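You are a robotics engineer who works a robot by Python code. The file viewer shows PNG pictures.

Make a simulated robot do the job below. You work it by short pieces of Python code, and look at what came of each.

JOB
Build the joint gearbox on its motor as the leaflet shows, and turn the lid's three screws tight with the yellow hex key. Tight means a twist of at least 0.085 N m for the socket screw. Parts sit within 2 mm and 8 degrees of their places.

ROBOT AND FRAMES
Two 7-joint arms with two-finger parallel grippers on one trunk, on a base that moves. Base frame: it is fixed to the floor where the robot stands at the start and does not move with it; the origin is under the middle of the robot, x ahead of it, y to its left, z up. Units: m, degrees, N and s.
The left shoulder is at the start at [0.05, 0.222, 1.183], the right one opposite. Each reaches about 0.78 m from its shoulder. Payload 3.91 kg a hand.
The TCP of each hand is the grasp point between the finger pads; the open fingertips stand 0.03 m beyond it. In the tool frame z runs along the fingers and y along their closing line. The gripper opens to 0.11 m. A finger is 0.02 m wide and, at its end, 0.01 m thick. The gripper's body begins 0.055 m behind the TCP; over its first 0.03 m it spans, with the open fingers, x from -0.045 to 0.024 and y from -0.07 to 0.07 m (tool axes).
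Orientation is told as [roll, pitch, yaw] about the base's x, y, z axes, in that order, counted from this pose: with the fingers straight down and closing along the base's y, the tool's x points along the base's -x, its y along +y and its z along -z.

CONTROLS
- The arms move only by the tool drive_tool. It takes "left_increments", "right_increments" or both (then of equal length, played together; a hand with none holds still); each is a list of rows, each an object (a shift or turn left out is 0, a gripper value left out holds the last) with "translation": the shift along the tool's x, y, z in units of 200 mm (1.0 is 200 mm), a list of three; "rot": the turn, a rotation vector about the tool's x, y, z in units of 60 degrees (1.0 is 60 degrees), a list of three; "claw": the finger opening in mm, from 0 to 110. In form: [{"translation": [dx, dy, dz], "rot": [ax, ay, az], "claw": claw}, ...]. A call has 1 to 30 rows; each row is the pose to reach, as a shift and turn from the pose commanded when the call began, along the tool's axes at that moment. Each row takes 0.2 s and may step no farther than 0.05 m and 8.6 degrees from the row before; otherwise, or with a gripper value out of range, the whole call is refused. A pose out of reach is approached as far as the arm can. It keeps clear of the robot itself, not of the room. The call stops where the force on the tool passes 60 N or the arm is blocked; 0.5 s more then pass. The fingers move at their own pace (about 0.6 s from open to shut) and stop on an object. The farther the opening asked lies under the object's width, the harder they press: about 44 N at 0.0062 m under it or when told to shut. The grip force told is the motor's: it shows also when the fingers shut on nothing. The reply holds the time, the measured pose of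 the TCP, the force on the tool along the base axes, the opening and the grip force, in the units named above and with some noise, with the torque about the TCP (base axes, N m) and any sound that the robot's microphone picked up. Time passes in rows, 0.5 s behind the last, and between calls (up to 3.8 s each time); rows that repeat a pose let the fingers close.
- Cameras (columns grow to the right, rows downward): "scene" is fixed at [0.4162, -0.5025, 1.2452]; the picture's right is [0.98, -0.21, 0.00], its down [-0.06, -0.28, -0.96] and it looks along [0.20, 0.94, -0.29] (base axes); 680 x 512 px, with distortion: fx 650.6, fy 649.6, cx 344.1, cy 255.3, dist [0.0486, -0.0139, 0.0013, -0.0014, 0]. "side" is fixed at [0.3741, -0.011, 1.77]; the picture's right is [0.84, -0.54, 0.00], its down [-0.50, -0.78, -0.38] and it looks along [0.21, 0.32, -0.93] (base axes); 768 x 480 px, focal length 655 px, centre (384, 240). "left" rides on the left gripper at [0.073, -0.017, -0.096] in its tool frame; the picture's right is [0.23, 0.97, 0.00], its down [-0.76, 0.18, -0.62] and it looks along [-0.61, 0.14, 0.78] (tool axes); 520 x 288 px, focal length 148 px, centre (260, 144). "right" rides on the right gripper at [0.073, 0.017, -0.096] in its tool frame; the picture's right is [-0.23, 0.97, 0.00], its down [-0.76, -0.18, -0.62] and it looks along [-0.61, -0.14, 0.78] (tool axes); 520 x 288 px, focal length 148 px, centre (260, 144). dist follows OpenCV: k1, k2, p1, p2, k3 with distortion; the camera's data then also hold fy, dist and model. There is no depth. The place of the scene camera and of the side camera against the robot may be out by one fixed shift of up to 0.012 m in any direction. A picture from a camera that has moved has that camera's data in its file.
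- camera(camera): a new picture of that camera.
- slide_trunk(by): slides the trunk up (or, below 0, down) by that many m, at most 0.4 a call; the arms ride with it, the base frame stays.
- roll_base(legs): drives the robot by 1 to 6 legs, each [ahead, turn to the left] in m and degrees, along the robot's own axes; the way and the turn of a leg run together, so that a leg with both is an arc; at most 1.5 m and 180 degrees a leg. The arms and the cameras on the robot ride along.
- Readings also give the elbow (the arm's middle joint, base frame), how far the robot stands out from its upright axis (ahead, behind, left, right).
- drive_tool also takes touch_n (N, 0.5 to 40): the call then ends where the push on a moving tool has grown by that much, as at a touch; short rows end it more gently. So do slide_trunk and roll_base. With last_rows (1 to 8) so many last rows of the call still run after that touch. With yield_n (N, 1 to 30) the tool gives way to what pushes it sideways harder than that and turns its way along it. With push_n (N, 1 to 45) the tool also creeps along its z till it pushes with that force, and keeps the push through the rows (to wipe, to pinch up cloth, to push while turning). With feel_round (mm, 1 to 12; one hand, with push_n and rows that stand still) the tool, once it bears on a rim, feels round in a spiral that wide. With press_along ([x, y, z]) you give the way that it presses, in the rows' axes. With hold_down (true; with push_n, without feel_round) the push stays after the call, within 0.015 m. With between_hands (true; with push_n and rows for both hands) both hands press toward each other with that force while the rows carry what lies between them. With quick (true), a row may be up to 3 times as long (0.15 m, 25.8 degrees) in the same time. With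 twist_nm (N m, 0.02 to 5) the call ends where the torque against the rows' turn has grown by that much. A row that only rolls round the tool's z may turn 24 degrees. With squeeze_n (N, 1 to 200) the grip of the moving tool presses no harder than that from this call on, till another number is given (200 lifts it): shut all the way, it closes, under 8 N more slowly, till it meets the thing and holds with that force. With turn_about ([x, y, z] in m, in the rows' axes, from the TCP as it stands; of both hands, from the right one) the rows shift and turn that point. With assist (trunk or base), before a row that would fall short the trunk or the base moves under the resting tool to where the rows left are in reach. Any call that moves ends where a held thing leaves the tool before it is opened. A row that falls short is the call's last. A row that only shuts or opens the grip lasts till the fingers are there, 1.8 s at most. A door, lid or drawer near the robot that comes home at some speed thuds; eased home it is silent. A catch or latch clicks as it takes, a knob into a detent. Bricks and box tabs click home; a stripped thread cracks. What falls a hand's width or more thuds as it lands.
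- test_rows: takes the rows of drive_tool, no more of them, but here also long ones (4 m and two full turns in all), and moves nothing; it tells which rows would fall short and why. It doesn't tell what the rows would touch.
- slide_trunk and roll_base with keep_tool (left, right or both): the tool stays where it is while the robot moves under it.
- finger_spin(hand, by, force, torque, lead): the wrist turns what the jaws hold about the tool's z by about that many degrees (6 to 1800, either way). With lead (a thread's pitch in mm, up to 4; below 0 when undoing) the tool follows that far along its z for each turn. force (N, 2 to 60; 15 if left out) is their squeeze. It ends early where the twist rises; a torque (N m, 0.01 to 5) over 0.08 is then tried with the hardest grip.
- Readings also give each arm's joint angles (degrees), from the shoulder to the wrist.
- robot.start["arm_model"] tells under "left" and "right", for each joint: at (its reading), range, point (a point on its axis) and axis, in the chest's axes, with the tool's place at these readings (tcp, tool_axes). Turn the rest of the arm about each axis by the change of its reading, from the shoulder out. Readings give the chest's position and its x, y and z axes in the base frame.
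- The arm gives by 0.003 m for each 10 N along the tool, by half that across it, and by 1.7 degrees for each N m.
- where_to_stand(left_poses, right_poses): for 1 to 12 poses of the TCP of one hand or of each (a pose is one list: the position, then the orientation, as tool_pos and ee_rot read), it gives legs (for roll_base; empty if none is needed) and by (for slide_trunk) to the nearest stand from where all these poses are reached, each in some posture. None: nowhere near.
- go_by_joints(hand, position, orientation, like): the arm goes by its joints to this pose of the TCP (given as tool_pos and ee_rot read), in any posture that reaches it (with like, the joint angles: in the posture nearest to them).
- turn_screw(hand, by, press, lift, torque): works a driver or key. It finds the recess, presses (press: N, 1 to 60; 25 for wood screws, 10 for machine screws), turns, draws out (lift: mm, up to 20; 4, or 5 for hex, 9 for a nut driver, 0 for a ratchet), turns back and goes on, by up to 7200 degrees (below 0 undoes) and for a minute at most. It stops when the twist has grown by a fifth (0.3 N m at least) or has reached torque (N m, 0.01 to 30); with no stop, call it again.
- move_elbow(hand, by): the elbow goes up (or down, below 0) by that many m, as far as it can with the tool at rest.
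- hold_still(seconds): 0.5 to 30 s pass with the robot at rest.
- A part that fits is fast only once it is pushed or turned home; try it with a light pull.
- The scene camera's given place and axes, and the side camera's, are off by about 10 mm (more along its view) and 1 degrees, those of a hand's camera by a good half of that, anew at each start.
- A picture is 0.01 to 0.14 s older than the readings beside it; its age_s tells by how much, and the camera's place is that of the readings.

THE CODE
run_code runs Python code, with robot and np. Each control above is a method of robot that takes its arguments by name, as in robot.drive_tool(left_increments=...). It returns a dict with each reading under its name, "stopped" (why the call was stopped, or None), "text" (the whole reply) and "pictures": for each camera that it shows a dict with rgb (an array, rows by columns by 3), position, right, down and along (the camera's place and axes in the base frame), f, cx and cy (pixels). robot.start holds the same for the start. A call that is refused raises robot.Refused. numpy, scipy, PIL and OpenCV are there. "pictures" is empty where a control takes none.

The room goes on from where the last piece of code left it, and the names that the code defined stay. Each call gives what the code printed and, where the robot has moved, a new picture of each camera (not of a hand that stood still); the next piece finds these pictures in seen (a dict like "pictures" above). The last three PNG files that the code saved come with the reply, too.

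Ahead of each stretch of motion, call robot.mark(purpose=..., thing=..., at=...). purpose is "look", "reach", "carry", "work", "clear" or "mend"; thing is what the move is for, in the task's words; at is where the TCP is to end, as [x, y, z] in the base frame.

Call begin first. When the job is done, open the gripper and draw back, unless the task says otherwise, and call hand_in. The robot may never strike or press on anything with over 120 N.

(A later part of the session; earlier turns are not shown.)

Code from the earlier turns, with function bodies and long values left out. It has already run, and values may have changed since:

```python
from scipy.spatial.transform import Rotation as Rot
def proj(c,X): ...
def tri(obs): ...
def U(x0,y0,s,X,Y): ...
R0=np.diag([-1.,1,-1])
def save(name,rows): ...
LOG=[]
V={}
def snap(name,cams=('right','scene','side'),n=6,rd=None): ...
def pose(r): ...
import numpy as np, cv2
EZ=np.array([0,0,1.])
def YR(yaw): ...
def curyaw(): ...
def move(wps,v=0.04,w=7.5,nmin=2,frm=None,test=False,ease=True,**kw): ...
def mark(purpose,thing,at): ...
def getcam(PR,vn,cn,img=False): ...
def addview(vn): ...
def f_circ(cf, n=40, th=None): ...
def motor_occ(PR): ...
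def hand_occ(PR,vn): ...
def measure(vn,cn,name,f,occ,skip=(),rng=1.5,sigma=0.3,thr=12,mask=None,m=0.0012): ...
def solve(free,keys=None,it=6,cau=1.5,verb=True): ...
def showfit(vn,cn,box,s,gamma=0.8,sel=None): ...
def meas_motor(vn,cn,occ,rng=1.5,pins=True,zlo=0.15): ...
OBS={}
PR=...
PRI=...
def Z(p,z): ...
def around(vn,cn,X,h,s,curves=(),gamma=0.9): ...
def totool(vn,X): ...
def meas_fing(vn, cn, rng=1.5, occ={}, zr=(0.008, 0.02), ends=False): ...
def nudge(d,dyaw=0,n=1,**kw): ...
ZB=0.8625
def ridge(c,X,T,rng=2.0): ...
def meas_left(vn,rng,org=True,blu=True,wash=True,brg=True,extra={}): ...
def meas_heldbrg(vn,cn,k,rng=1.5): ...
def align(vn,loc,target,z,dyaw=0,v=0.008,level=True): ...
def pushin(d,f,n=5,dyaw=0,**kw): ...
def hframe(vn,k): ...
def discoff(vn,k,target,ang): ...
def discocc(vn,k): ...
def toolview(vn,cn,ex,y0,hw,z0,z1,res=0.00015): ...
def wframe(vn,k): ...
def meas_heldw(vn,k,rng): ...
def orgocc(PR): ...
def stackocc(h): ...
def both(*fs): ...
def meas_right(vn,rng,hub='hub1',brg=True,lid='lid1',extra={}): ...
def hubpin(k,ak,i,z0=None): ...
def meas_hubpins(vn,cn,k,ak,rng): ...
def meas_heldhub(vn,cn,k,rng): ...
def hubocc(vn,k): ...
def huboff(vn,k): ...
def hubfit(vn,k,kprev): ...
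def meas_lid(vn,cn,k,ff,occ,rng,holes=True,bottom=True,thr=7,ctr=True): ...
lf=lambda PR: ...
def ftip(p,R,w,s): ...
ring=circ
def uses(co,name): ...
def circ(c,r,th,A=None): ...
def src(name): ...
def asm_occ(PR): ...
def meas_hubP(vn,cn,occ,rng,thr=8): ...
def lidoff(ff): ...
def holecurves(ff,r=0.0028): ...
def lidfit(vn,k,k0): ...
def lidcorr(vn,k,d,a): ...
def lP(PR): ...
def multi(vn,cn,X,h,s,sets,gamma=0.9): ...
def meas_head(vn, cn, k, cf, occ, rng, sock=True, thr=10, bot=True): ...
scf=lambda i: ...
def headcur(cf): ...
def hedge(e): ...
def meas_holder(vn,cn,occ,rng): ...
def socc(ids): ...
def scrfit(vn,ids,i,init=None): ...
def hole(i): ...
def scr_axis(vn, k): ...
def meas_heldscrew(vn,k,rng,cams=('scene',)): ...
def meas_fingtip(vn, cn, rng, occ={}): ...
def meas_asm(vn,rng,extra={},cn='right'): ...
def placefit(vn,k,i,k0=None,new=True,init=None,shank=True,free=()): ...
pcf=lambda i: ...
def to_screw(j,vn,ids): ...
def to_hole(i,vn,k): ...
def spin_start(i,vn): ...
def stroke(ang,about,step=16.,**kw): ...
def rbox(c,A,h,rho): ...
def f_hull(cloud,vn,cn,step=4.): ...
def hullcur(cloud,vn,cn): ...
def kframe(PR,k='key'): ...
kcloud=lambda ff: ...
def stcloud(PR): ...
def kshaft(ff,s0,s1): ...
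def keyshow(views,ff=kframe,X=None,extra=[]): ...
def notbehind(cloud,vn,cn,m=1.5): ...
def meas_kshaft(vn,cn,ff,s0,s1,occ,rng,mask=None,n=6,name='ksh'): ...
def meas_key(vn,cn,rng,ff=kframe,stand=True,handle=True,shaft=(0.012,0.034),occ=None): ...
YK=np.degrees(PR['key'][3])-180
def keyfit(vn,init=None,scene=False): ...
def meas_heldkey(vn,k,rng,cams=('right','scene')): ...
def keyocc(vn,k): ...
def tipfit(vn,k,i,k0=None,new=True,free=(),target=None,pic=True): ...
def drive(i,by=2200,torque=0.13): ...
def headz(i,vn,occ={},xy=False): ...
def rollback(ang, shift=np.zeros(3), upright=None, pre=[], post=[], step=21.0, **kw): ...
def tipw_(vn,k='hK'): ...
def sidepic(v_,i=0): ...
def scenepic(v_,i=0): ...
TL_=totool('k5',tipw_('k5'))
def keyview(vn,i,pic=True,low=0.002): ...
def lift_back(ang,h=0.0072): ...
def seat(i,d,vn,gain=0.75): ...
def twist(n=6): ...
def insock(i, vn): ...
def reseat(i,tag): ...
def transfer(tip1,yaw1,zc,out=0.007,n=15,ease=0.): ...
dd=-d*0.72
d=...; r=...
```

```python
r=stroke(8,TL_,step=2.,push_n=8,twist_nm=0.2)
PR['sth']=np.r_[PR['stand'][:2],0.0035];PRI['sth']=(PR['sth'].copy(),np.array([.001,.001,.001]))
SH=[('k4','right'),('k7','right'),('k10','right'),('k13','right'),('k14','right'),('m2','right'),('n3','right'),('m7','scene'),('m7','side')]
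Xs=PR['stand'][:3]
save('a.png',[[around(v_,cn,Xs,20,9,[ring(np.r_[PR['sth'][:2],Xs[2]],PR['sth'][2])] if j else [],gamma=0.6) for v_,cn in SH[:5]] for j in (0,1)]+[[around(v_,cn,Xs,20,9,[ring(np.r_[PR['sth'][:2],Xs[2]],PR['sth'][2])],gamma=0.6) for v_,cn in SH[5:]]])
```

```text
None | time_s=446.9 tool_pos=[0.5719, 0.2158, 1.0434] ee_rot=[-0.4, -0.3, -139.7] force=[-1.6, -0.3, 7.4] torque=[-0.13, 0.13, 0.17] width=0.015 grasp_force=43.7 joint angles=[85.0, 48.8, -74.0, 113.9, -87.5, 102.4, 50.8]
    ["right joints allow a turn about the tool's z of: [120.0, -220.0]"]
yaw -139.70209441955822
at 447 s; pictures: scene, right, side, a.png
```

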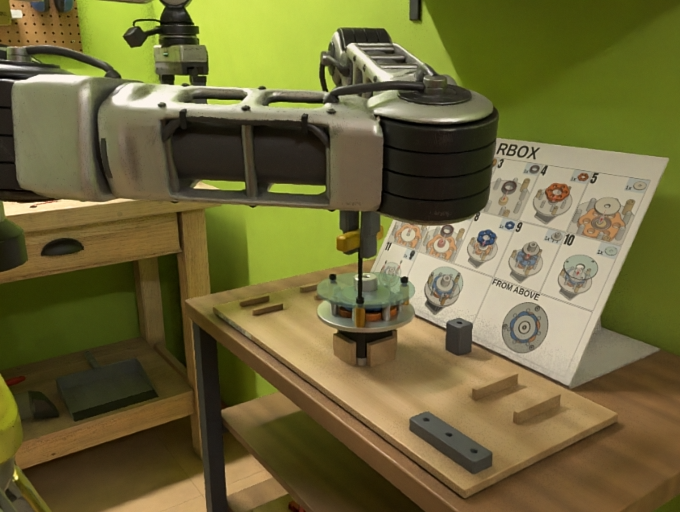

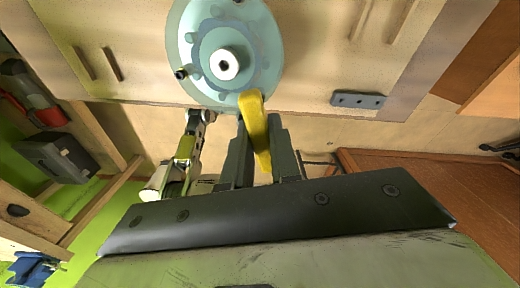

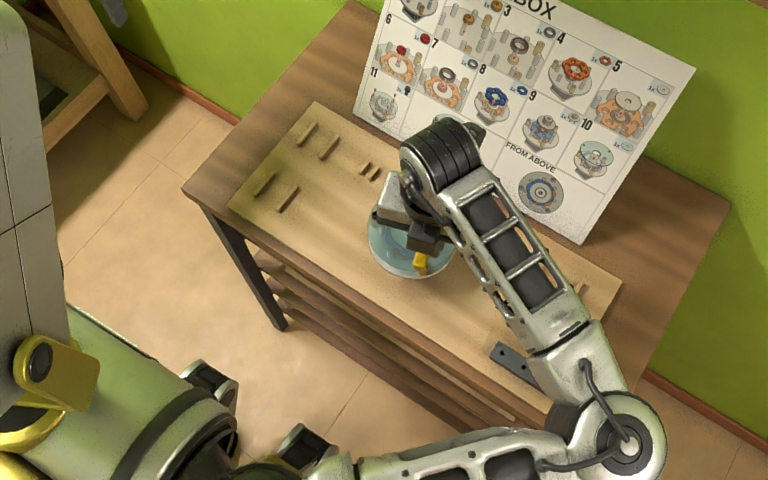

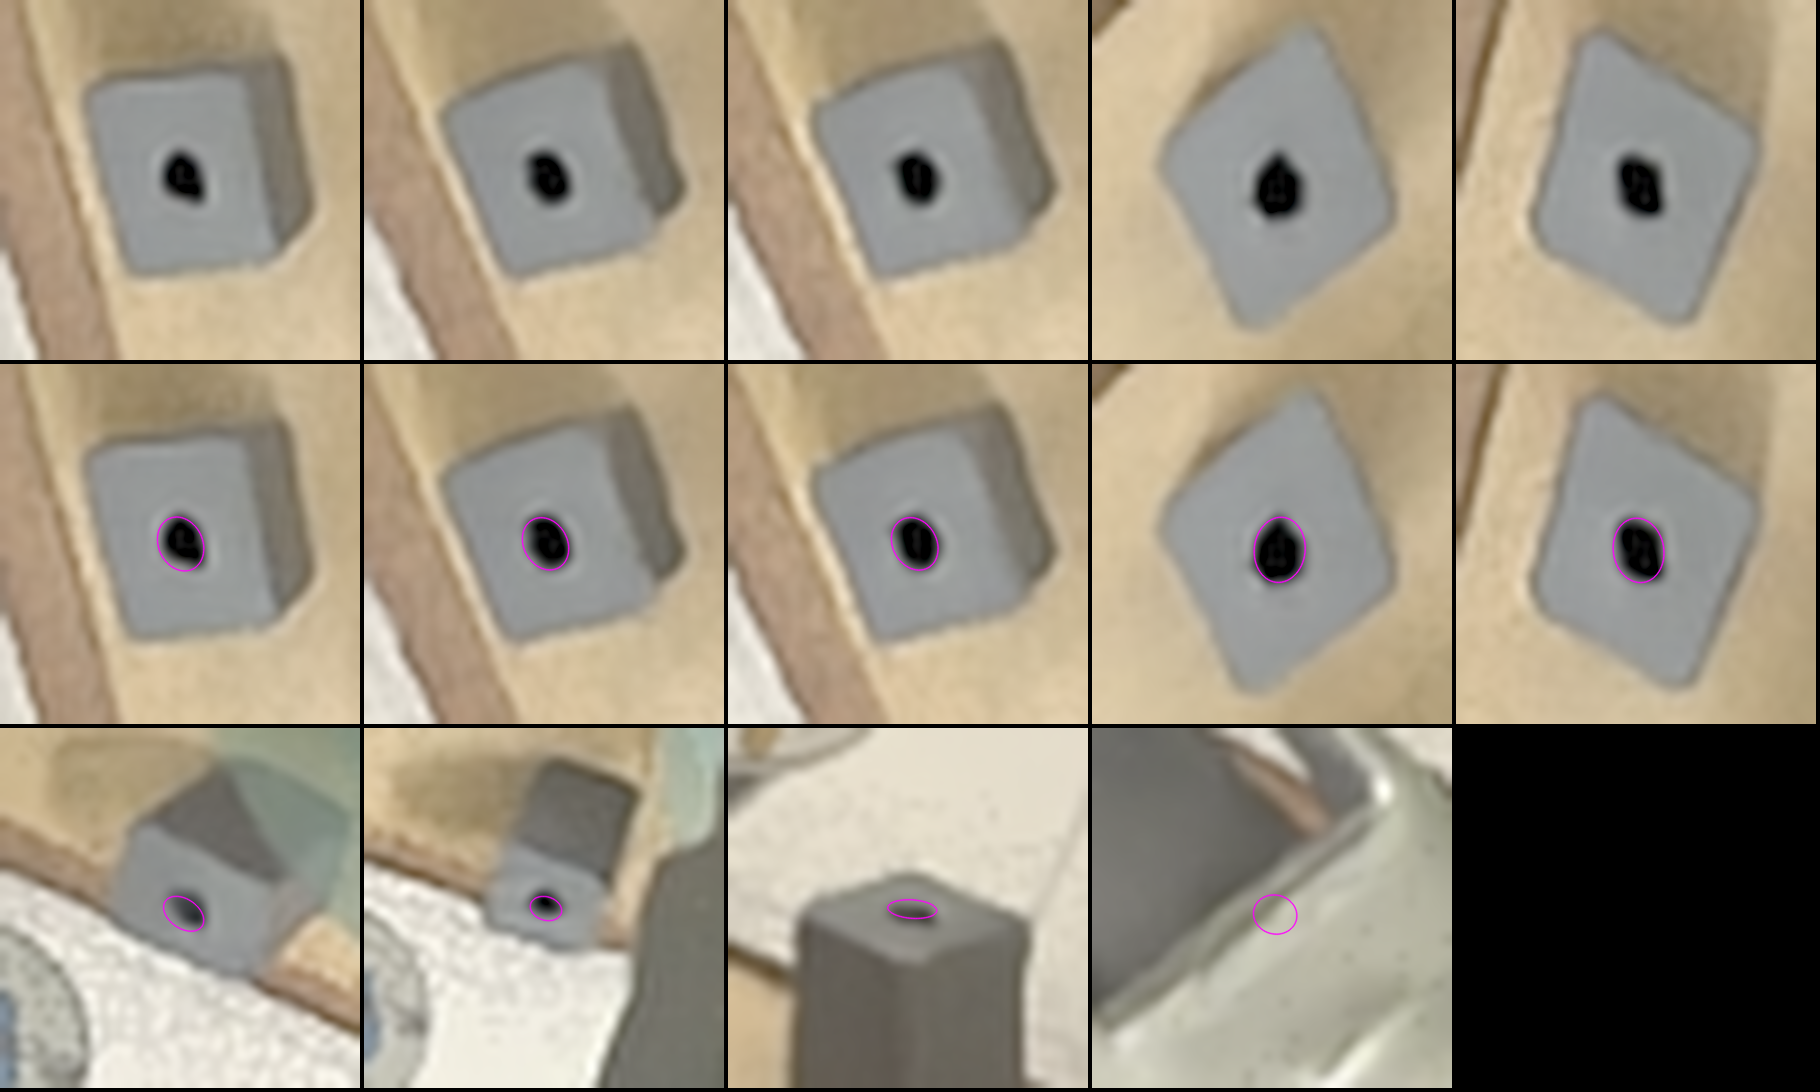

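```python
for rng in (1.5,1.0):
    for v_,cn in SH[:5]: measure(v_,cn,'sth',f_circ(lambda PR:(np.r_[PR['sth'][:2],PR['stand'][2]-0.0003],PR['sth'][2]),14),{},(),rng,0.3,14)
    solve(['sth'],verb=(rng==1.0))
print(PR['key'][:2],PR['stand'][:2])
PR['P9']=np.r_[(PR['sth'][:2]*2+PR['key'][:2])/3,PR['stand'][2]]
q=PR['hK'];axk=(R0@Rot.from_rotvec([q[4],q[5],0]).as_matrix())[:,2]
a_w=YR(YK)@axk;tilt=np.cross(a_w,EZ);print(np.degrees(tilt))
Rk=Rot.from_rotvec(tilt).as_matrix()@YR(YK)
p,R=pose(LOG[-1]);y0=curyaw()
tgt=PR['P9']+[0,0,0.0065]-Rk@TL_
mark('carry','hex key',Z(tgt,0.951))
D=tgt-p;dy=YK-y0
r=move([(Z(p,p[2]+0.004),y0+2),(Z(p,p[2]+0.012),y0+1),(Z(p+D*0.15,1.066),y0+dy*0.15),(Z(p+D*0.7,1.064),y0+dy*0.6),(Z(p+D*0.97,1.03),(y0+dy*0.92,tilt)),(tgt,(YK,tilt))],v=0.02,frm=(p-[0,0,0.0022],R))
def standview(vn,pic=True):
    snap(vn);addview(vn)
    for rng in (3,2,1.2,1.0):
        ko=keyocc(vn,'hK');meas_asm(vn,rng,ko);meas_fing(vn,'scene',rng,ko,zr=(0.021,0.028));meas_fingtip(vn,'scene',rng)
        o=hand_occ(PR,vn);ff=hframe(vn,'hK');dep=max(0,PR['P9'][2]-tipw_(vn)[2])
        meas_kshaft(vn,'scene',ff,0.03,max(0.032,PR['kl'][0]-dep-0.008),o,min(rng,2),n=14)
        meas_key(vn,'scene',rng,ff,stand=False,shaft=None,occ=o)
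        meas_key(vn,'right',rng,ff,handle=False,shaft=None,occ=o)
        solve(['v_'+vn],verb=False)
    d=tipw_(vn)-PR['P9'];c,A=hframe(vn,'hK')(PR);print(vn,'tip-hole',np.round(d*1e3,2),'lean',np.round(np.degrees(A[:2,2]),2),'handle z',c[2].round(4))
    u=proj(getcam(PR,vn,'scene'),PR['P9']+[0,0,.04])[0].round()
    if pic: save('a.png',[[showfit(vn,'right',(200,40,480,200),3),showfit(vn,'scene',(u[0]-40,u[1]-48,u[0]+40,u[1]+48),6),around(vn,'scene',PR['P9'],14,17,[ring(PR['P9'],0.0032)],gamma=0.6)]])
    return d
d=standview('q1')
```

```text
n 70 mad 0.43
   sth [0.7125 0.2491 0.0034] +- [0.07 0.07 0.05]
[0.7125 0.249 ] [0.7129 0.2492]
[ 0.388   0.4033 -0.    ]
None | time_s=451.1 tool_pos=[0.7149, 0.246, 0.9971] ee_rot=[0.3, -0.4, 112.7] force=[-0.4, 0.3, 0.2] torque=[0.04, 0.01, 0.01] width=0.0151 grasp_force=43.5 joint angles=[84.8, 36.8, -81.4, 75.5, -95.0, 94.1, 131.8]
    ["right joints allow a turn about the tool's z of: [40.0, -300.0]"]
q1 tip-hole [ 0.94 -4.11  5.99] lean [0.02 0.  ] handle z 0.9871
at 451 s; pictures: scene, right, side, a.png
```

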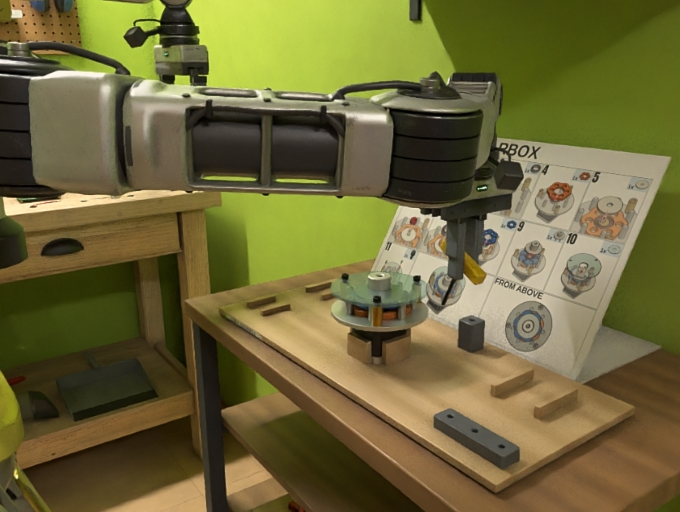

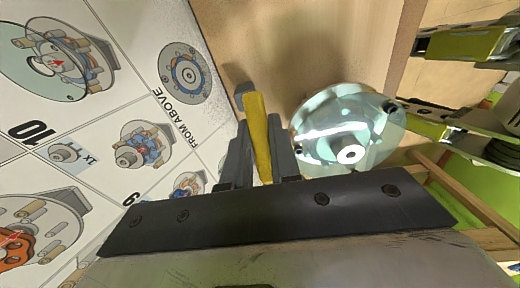

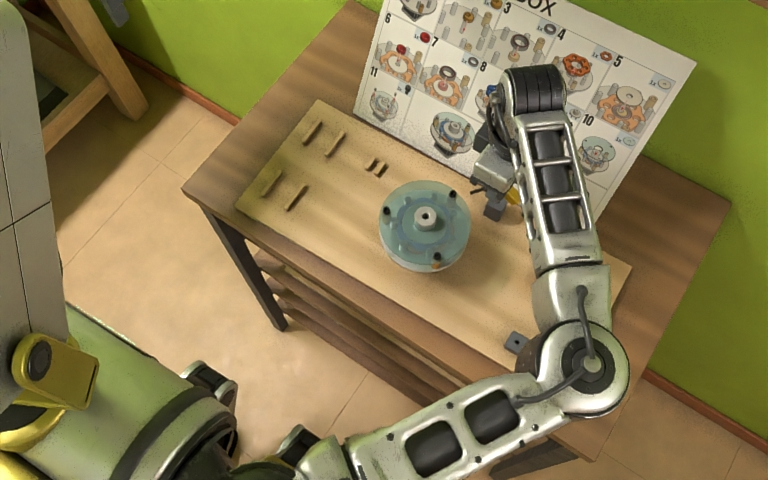

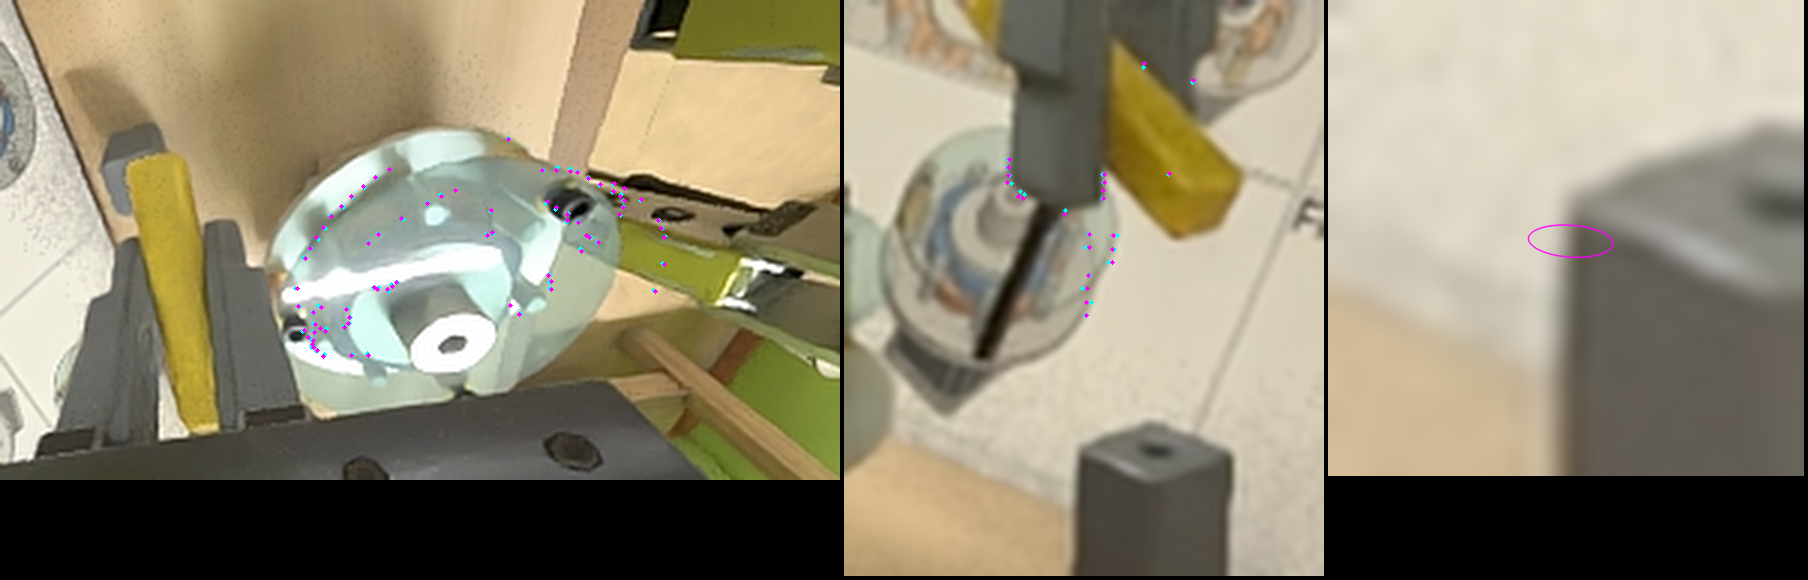

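```python
print(LOG[-1]['text'])
def big(vn,cn,box,s): 
    x0,y0,x1,y1=box;return cv2.resize(V[vn][cn]['rgb'][y0:y1,x0:x1],None,fx=s,fy=s,interpolation=cv2.INTER_CUBIC)
save('a.png',[[big('n9c','scene',(180,120,680,510),2.2)],[big('q1','scene',(180,120,680,510),2.2)]])
save('b.png',[[big('s2a','side',(170,0,740,440),1.6),big('q1','side',(170,0,740,440),1.6)]])
save('c.png',[[big('q1','scene',(320,200,520,380),6)]])
```

```text
time_s: 451.1
left_tool_pos: [0.3685, 0.6933, 1.1547]
left_ee_rot: [0.0, 0.1, 26.1]
left_force: [0.5, 0.6, 0.5]
left_torque: [0.03, 0.02, 0.03]
left_width: 0.1098
left_grasp_force: 0.1
left_joint angles: [-27.2, 130.3, 32.6, 96.7, 124.9, -85.1, 25.9]
left_elbow: [0.0802, 0.6749, 1.3611]
right_tool_pos: [0.7149, 0.246, 0.9971]
right_ee_rot: [0.3, -0.4, 112.7]
right_force: [-0.4, 0.3, 0.2]
right_torque: [0.04, 0.01, 0.01]
right_width: 0.0151
right_grasp_force: 43.5
right_joint angles: [84.8, 36.8, -81.4, 75.5, -95.0, 94.1, 131.8]
right_elbow: [0.5723, -0.008, 1.1655]
right joints allow a turn about the tool's z of: [40.0, -300.0]
trunk travel left (down, up): [-0.426, 0.057]
robot x, y, heading: [0.1348, 0.2078, 26.1]
stands out: [0.595, 0.293, 0.516, 0.451]
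chest position: [0.1352, 0.2084, 1.188]
chest axes: [[0.8974, 0.4413, -0.0001], [-0.4413, 0.8974, 0.0001], [0.0001, 0.0, 1.0]]
at 451 s; pictures: a.png, b.png, c.png
```

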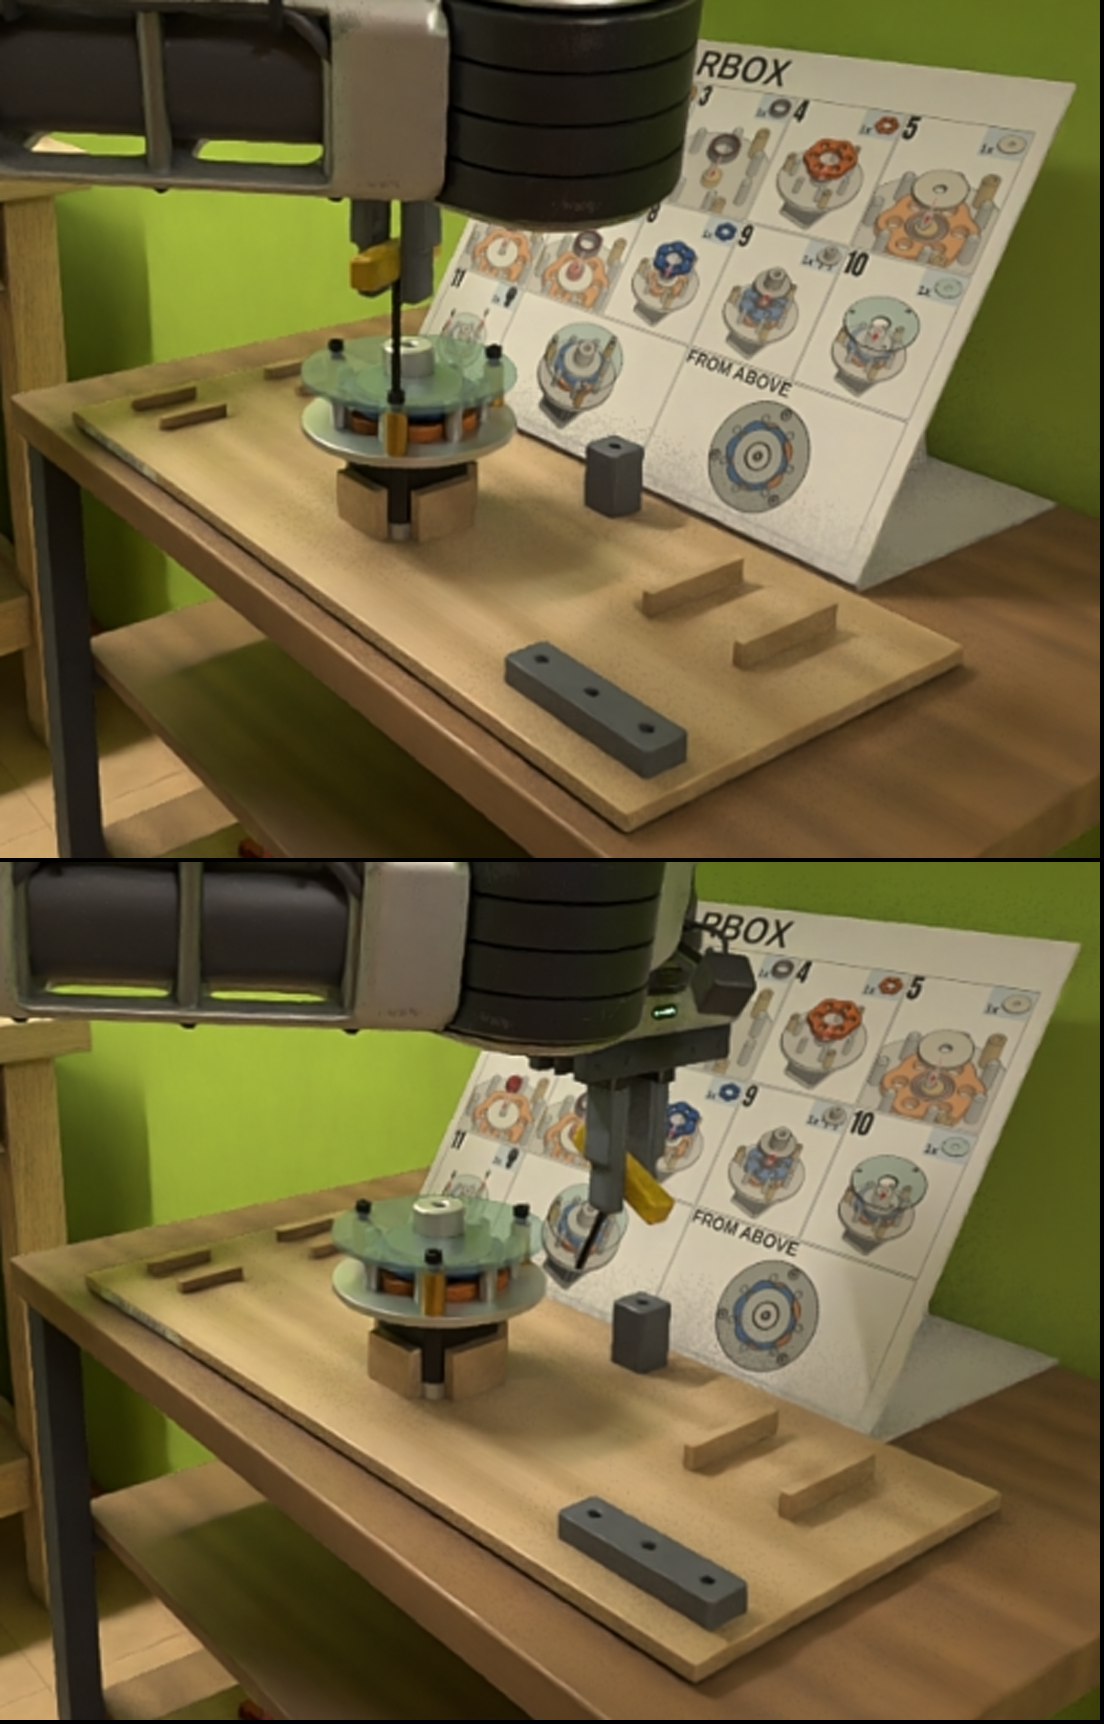

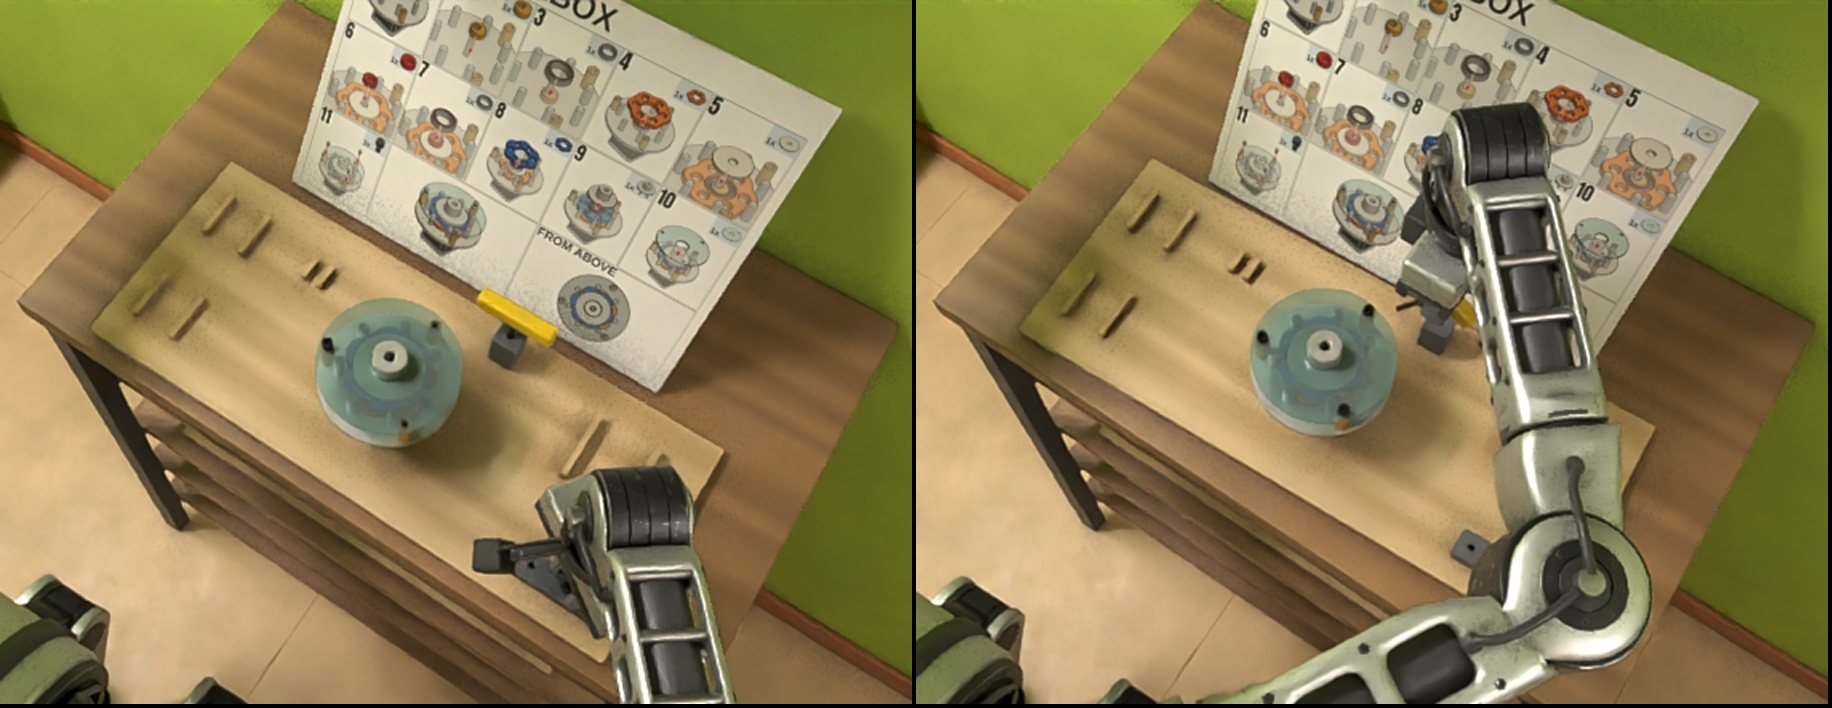

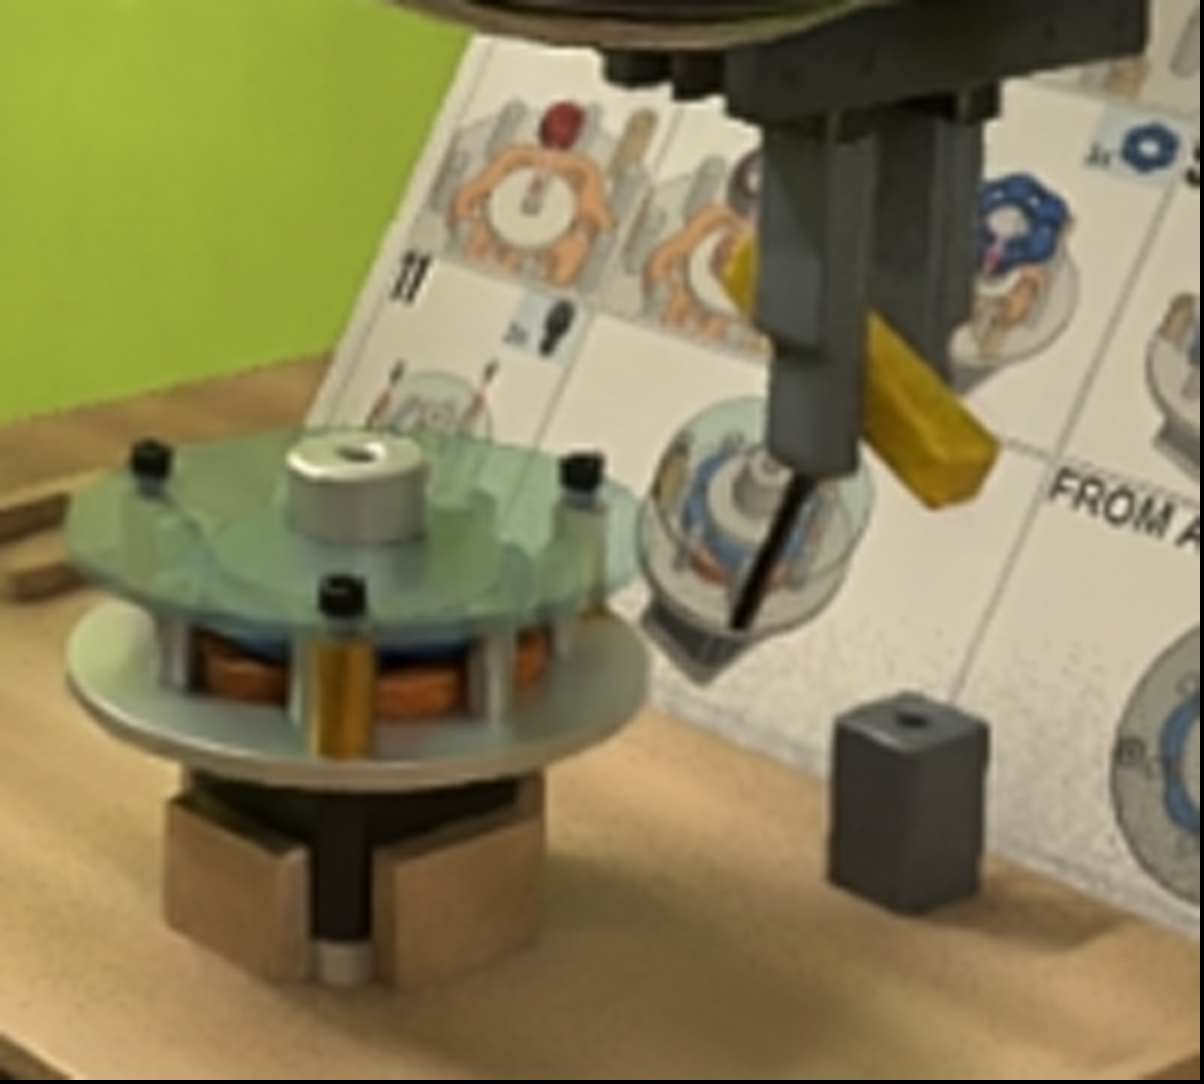

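```python
import copy
PR_old=copy.deepcopy(PR);OBS_old=dict(OBS);OBS.clear()
vn='q1';PR['v_q1'][:]=0
sc=getcam(PR,vn,'scene');sd=getcam(PR,vn,'side')
pts={'P1':U(320,200,6,150,450),'P0':U(320,200,6,582,462),'P2':U(320,200,6,342,586),'sth':U(320,200,6,911,718)}
old={'P0':np.r_[hole(0)[:2],0.9598],'P1':np.r_[hole(1)[:2],0.9598],'P2':np.r_[hole(2)[:2],0.9598],'sth':PR['P9'].copy()}
sp={'P1':U(170,0,1.6,1262-916,337),'P0':U(170,0,1.6,1367-916,310),'P2':U(170,0,1.6,1343-916,409)}
def xf(X,q,c=PR_old['motor'][:2]):
    X=np.array(X,float).copy();a=q[2];X[:2]=c+q[:2]+np.array([[np.cos(a),-np.sin(a)],[np.sin(a),np.cos(a)]])@(X[:2]-c);return X
from scipy.optimize import least_squares as lsq
f_=lambda q:np.concatenate([proj(sc,xf(old[k],q))[0]-pts[k] for k in pts]+[proj(sd,xf(old[k],q))[0]-sp[k] for k in sp])
s_=lsq(f_,[0.018,0,0.04],x_scale=[.01,.01,.1]);qb=s_.x;print(qb,np.degrees(qb[2]),s_.fun.round(1))
for k in ('motor','hubP','lidP','stand','sth','hold','P0','P1','P2','P9','key'): PR[k][:2]=xf(PR_old[k],qb)[:2]
PR['motor'][2]+=qb[2];PR['lidP'][3]+=qb[2];PR['stand'][3]+=qb[2];PR['hold'][3]+=qb[2];PR['key'][3]+=qb[2]
for k in ('motor','hubP','lidP','stand','sth','hold'): PRI.pop(k,None)
PRI['lidP']=(PR['lidP'].copy(),np.array([.002,.002,.002,1e-5,.02,.02]));PRI['hubP']=(PR['hubP'].copy(),np.array([.002,.002,.002]))
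PRI['stand']=(PR['stand'].copy(),np.array([.002,.002,.0001,.005]));PRI['plate']=(PR['plate'].copy(),np.array([.002,1e-6,1e-6]))
for rng in (2.5,1.5,1.0):
    occ=motor_occ(PR);occ.update(asm_occ(PR))
    for cn in ('scene','side'):
        meas_motor(vn,cn,occ,rng,pins=False);meas_hubP(vn,cn,occ,rng)
        for i in range(3): OBS.pop((vn,cn,'post%dh'%i),None);OBS.pop((vn,cn,'post%dt'%i),None)
        meas_lid(vn,cn,'lid',lP,{'boss':occ['boss']},rng,holes=False,ctr=False)
    measure(vn,'scene','kst',f_hull(stcloud,vn,'scene'),{},(),rng,0.35,14,mask=lambda X,c:X[:,2]>ZB+0.002)
    solve(['motor','hubP','lidP','stand','plate'],verb=(rng==1.0))
print('motor moved',np.round((PR['motor'][:2]-PR_old['motor'][:2])*1e3,1),np.degrees(PR['motor'][2]-PR_old['motor'][2]).round(2),'stand moved',np.round((PR['stand'][:2]-PR_old['stand'][:2])*1e3,1))
print('plate z change',round((PR['plate'][0]-PR_old['plate'][0])*1e3,2));lidoff(lP)
save('a.png',[[showfit(vn,'scene',(320,255,500,360),9)]])
save('b.png',[[showfit(vn,'side',(370,165,530,285),9)]])
```

```text
[ 0.018  -0.0013  0.0441] 2.524659217791625 [-0.1 -0.3 -0.3 -0.3  0.2 -0.1 -0.3  0.1 -0.3 -0.3  0.7 -0.1  0.2  0.4]
n 321 mad 0.41
   motor [ 0.6092  0.2669 -1.1302] +- [0.13 0.28 2.75]
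   hubP [0.609  0.2674 0.9488] +- [0.2  0.31 0.38]
   lidP [ 0.6093  0.2672  0.9538  0.2224  0.0014 -0.0013] +- [0.09 0.13 0.12 0.01 2.   2.05]
   stand [ 0.7322  0.2541  0.903  -1.1226] +- [0.29 0.63 0.1  4.99]
   plate [0.9243 0.0626 0.0056] +- [0.17 0.   0.  ]
motor moved [18.2 -0.6] 2.17 stand moved [19.3  4.8]
plate z change 0.14
lid-boss G mm 0.27 0.2 lid-shaft [-0.28  0.23] top z 0.9538 ang 0.36 tilt [-0.07 -0.08]
at 451 s; pictures: a.png, b.png
```

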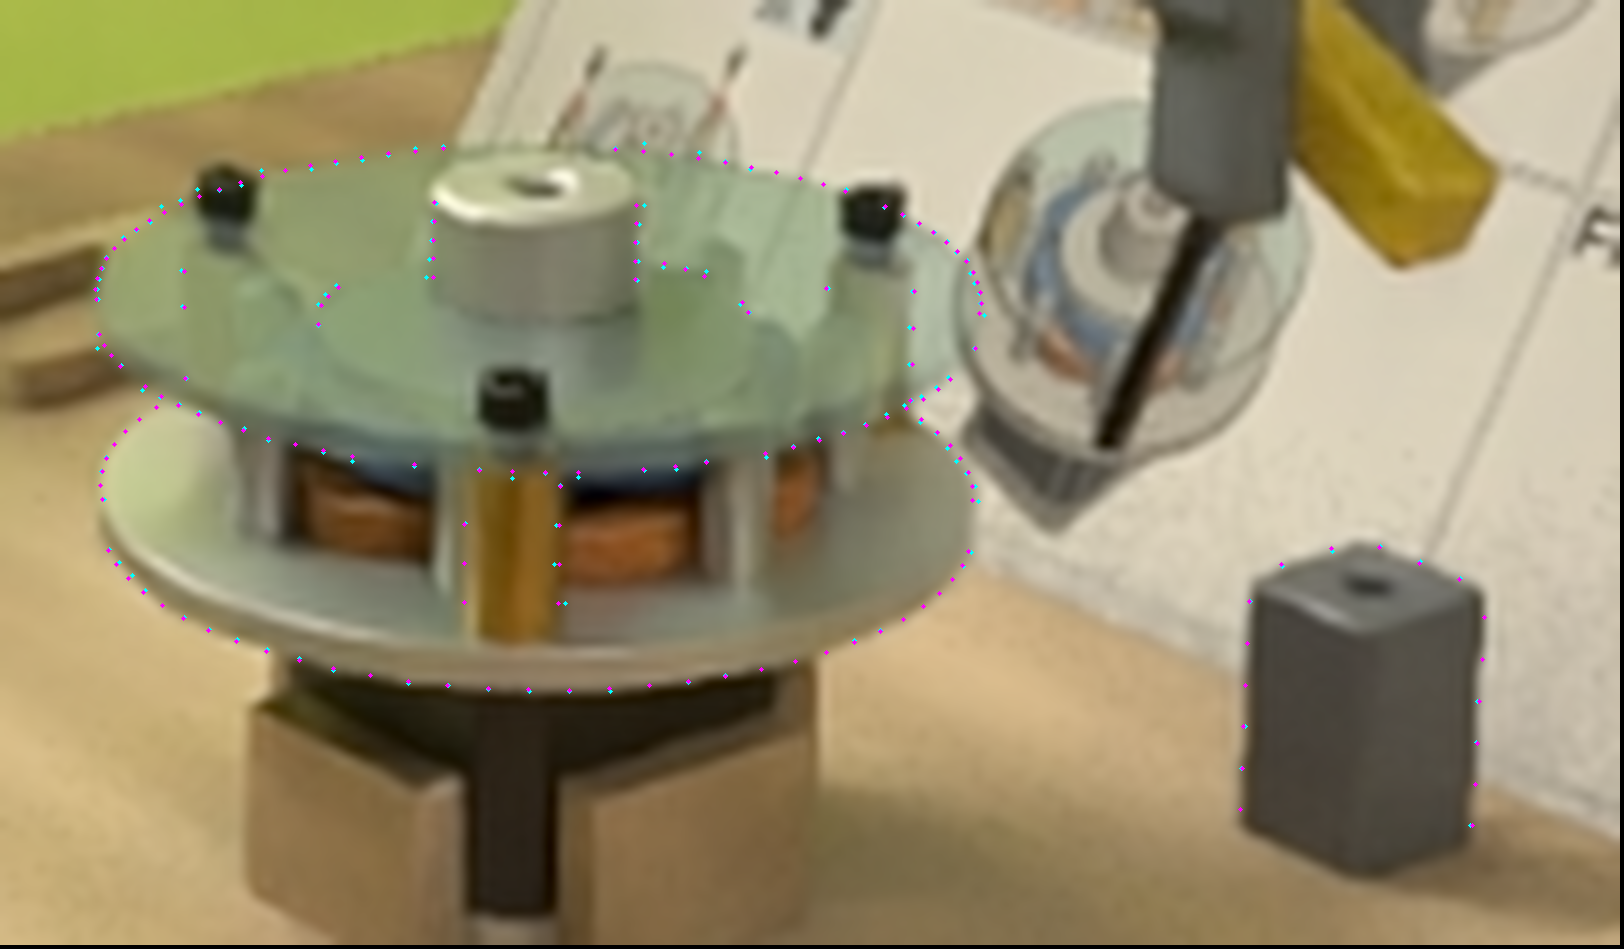

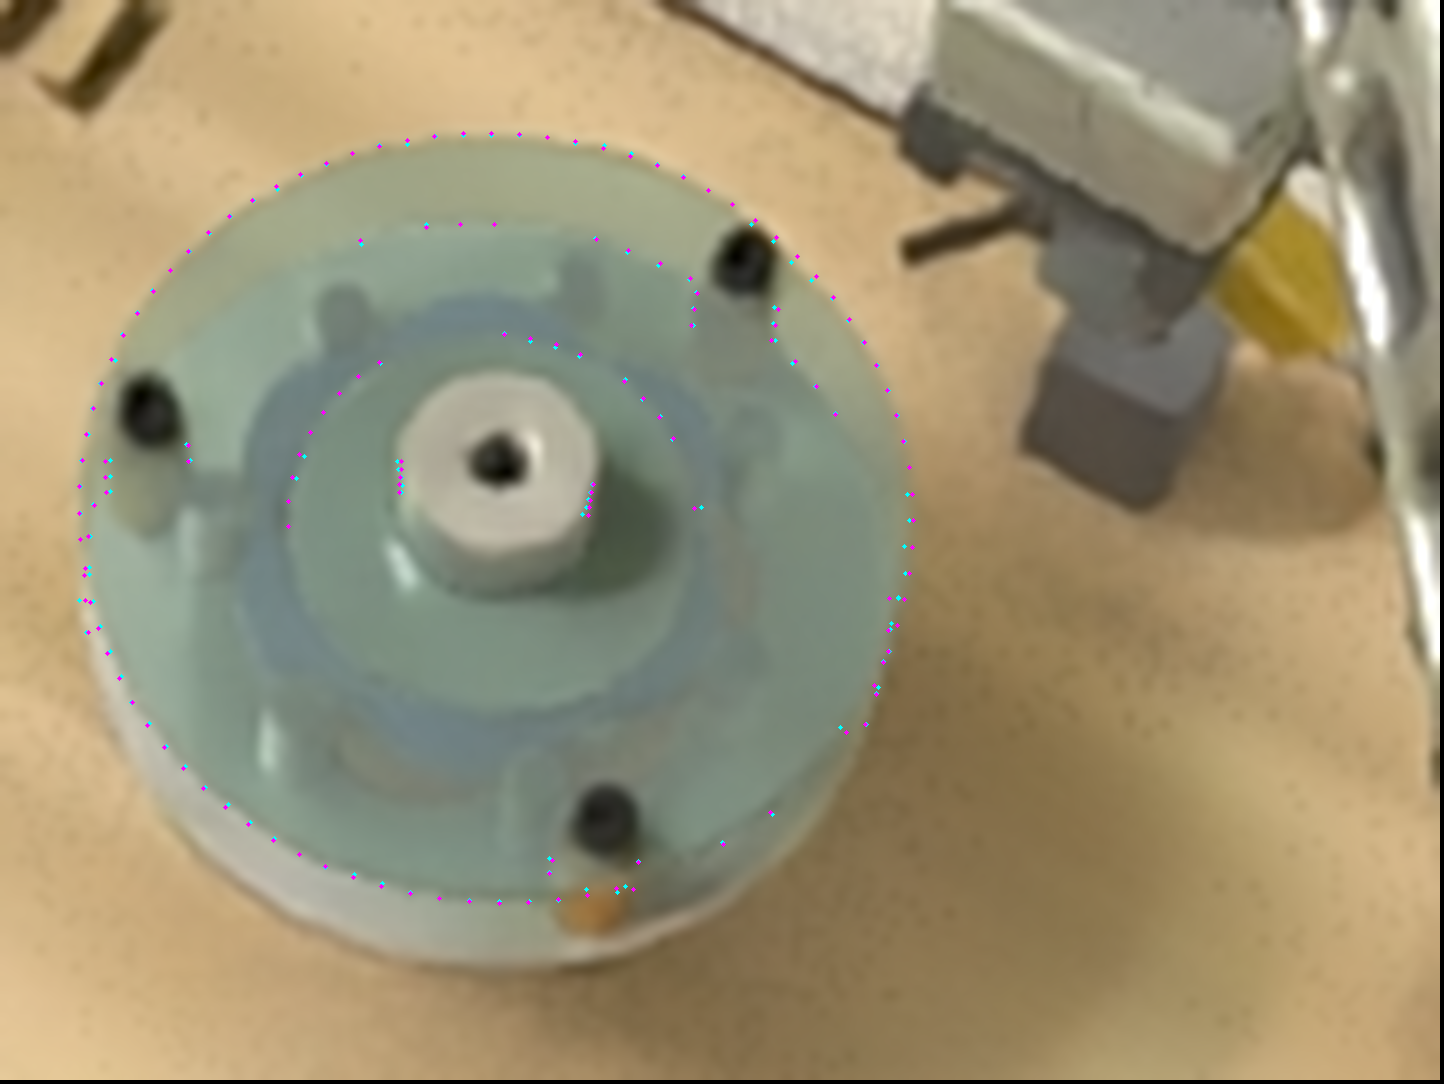

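```python
PR['plate'][:]=PR_old['plate'];PR['hubP'][2]=PR_old['hubP'][2]
PRI['hubP']=(np.r_[PR['motor'][:2],PR_old['hubP'][2]],np.array([.0005,.0005,.0002]));PRI['lidP']=(PR['lidP'].copy(),np.array([.001,.001,.0002,1e-5,.002,.002]))
vn='q1'
tipu=tri([(sc,U(320,255,9,1106,446)),(sd,U(370,165,9,903,254))]);print(tipu,totool(vn,tipu[0]))
tl=totool(vn,tipu[0]);pit=np.arctan2(tl[0],tl[2]-0.0094);print(np.degrees(pit))
PR['hT']=np.r_[0.0,-0.0001,0.0094,0,0,pit]
c,A=hframe(vn,'hT')(PR);print(totool(vn,c-A[:,2]*PR['kl'][0]))
PR['hT'][:3]+=tl-totool(vn,c-A[:,2]*PR['kl'][0]);PR['hT'][1]=-0.0001
PRI['hT']=(PR['hT'].copy(),np.array([.004,.0002,.004,.004,.004,.1]));print(PR['hT'])
def kcur(vn,cn,k='hT'):
    ff=hframe(vn,k);return [hullcur(kcloud(ff),vn,cn),kshaft(ff,0,PR['kl'][0])(PR)]
c=hframe(vn,'hT')(PR)[0]
save('a.png',[[around(vn,cn,c-[0,0,.02],h,s,kcur(vn,cn)) for cn,h,s in (('scene',50,6),('side',40,7),('right',70,4))]])
```

```text
(array([0.7006, 0.2813, 0.9162]), [array([-0.4,  0.1]), array([ 0.3, -0.1])]) [-0.0367 -0.0021  0.0811]
-27.074592755477735
[-0.0356 -0.0001  0.079 ]
[-0.0011 -0.0001  0.0115  0.      0.     -0.4725]
at 451 s; pictures: a.png
```

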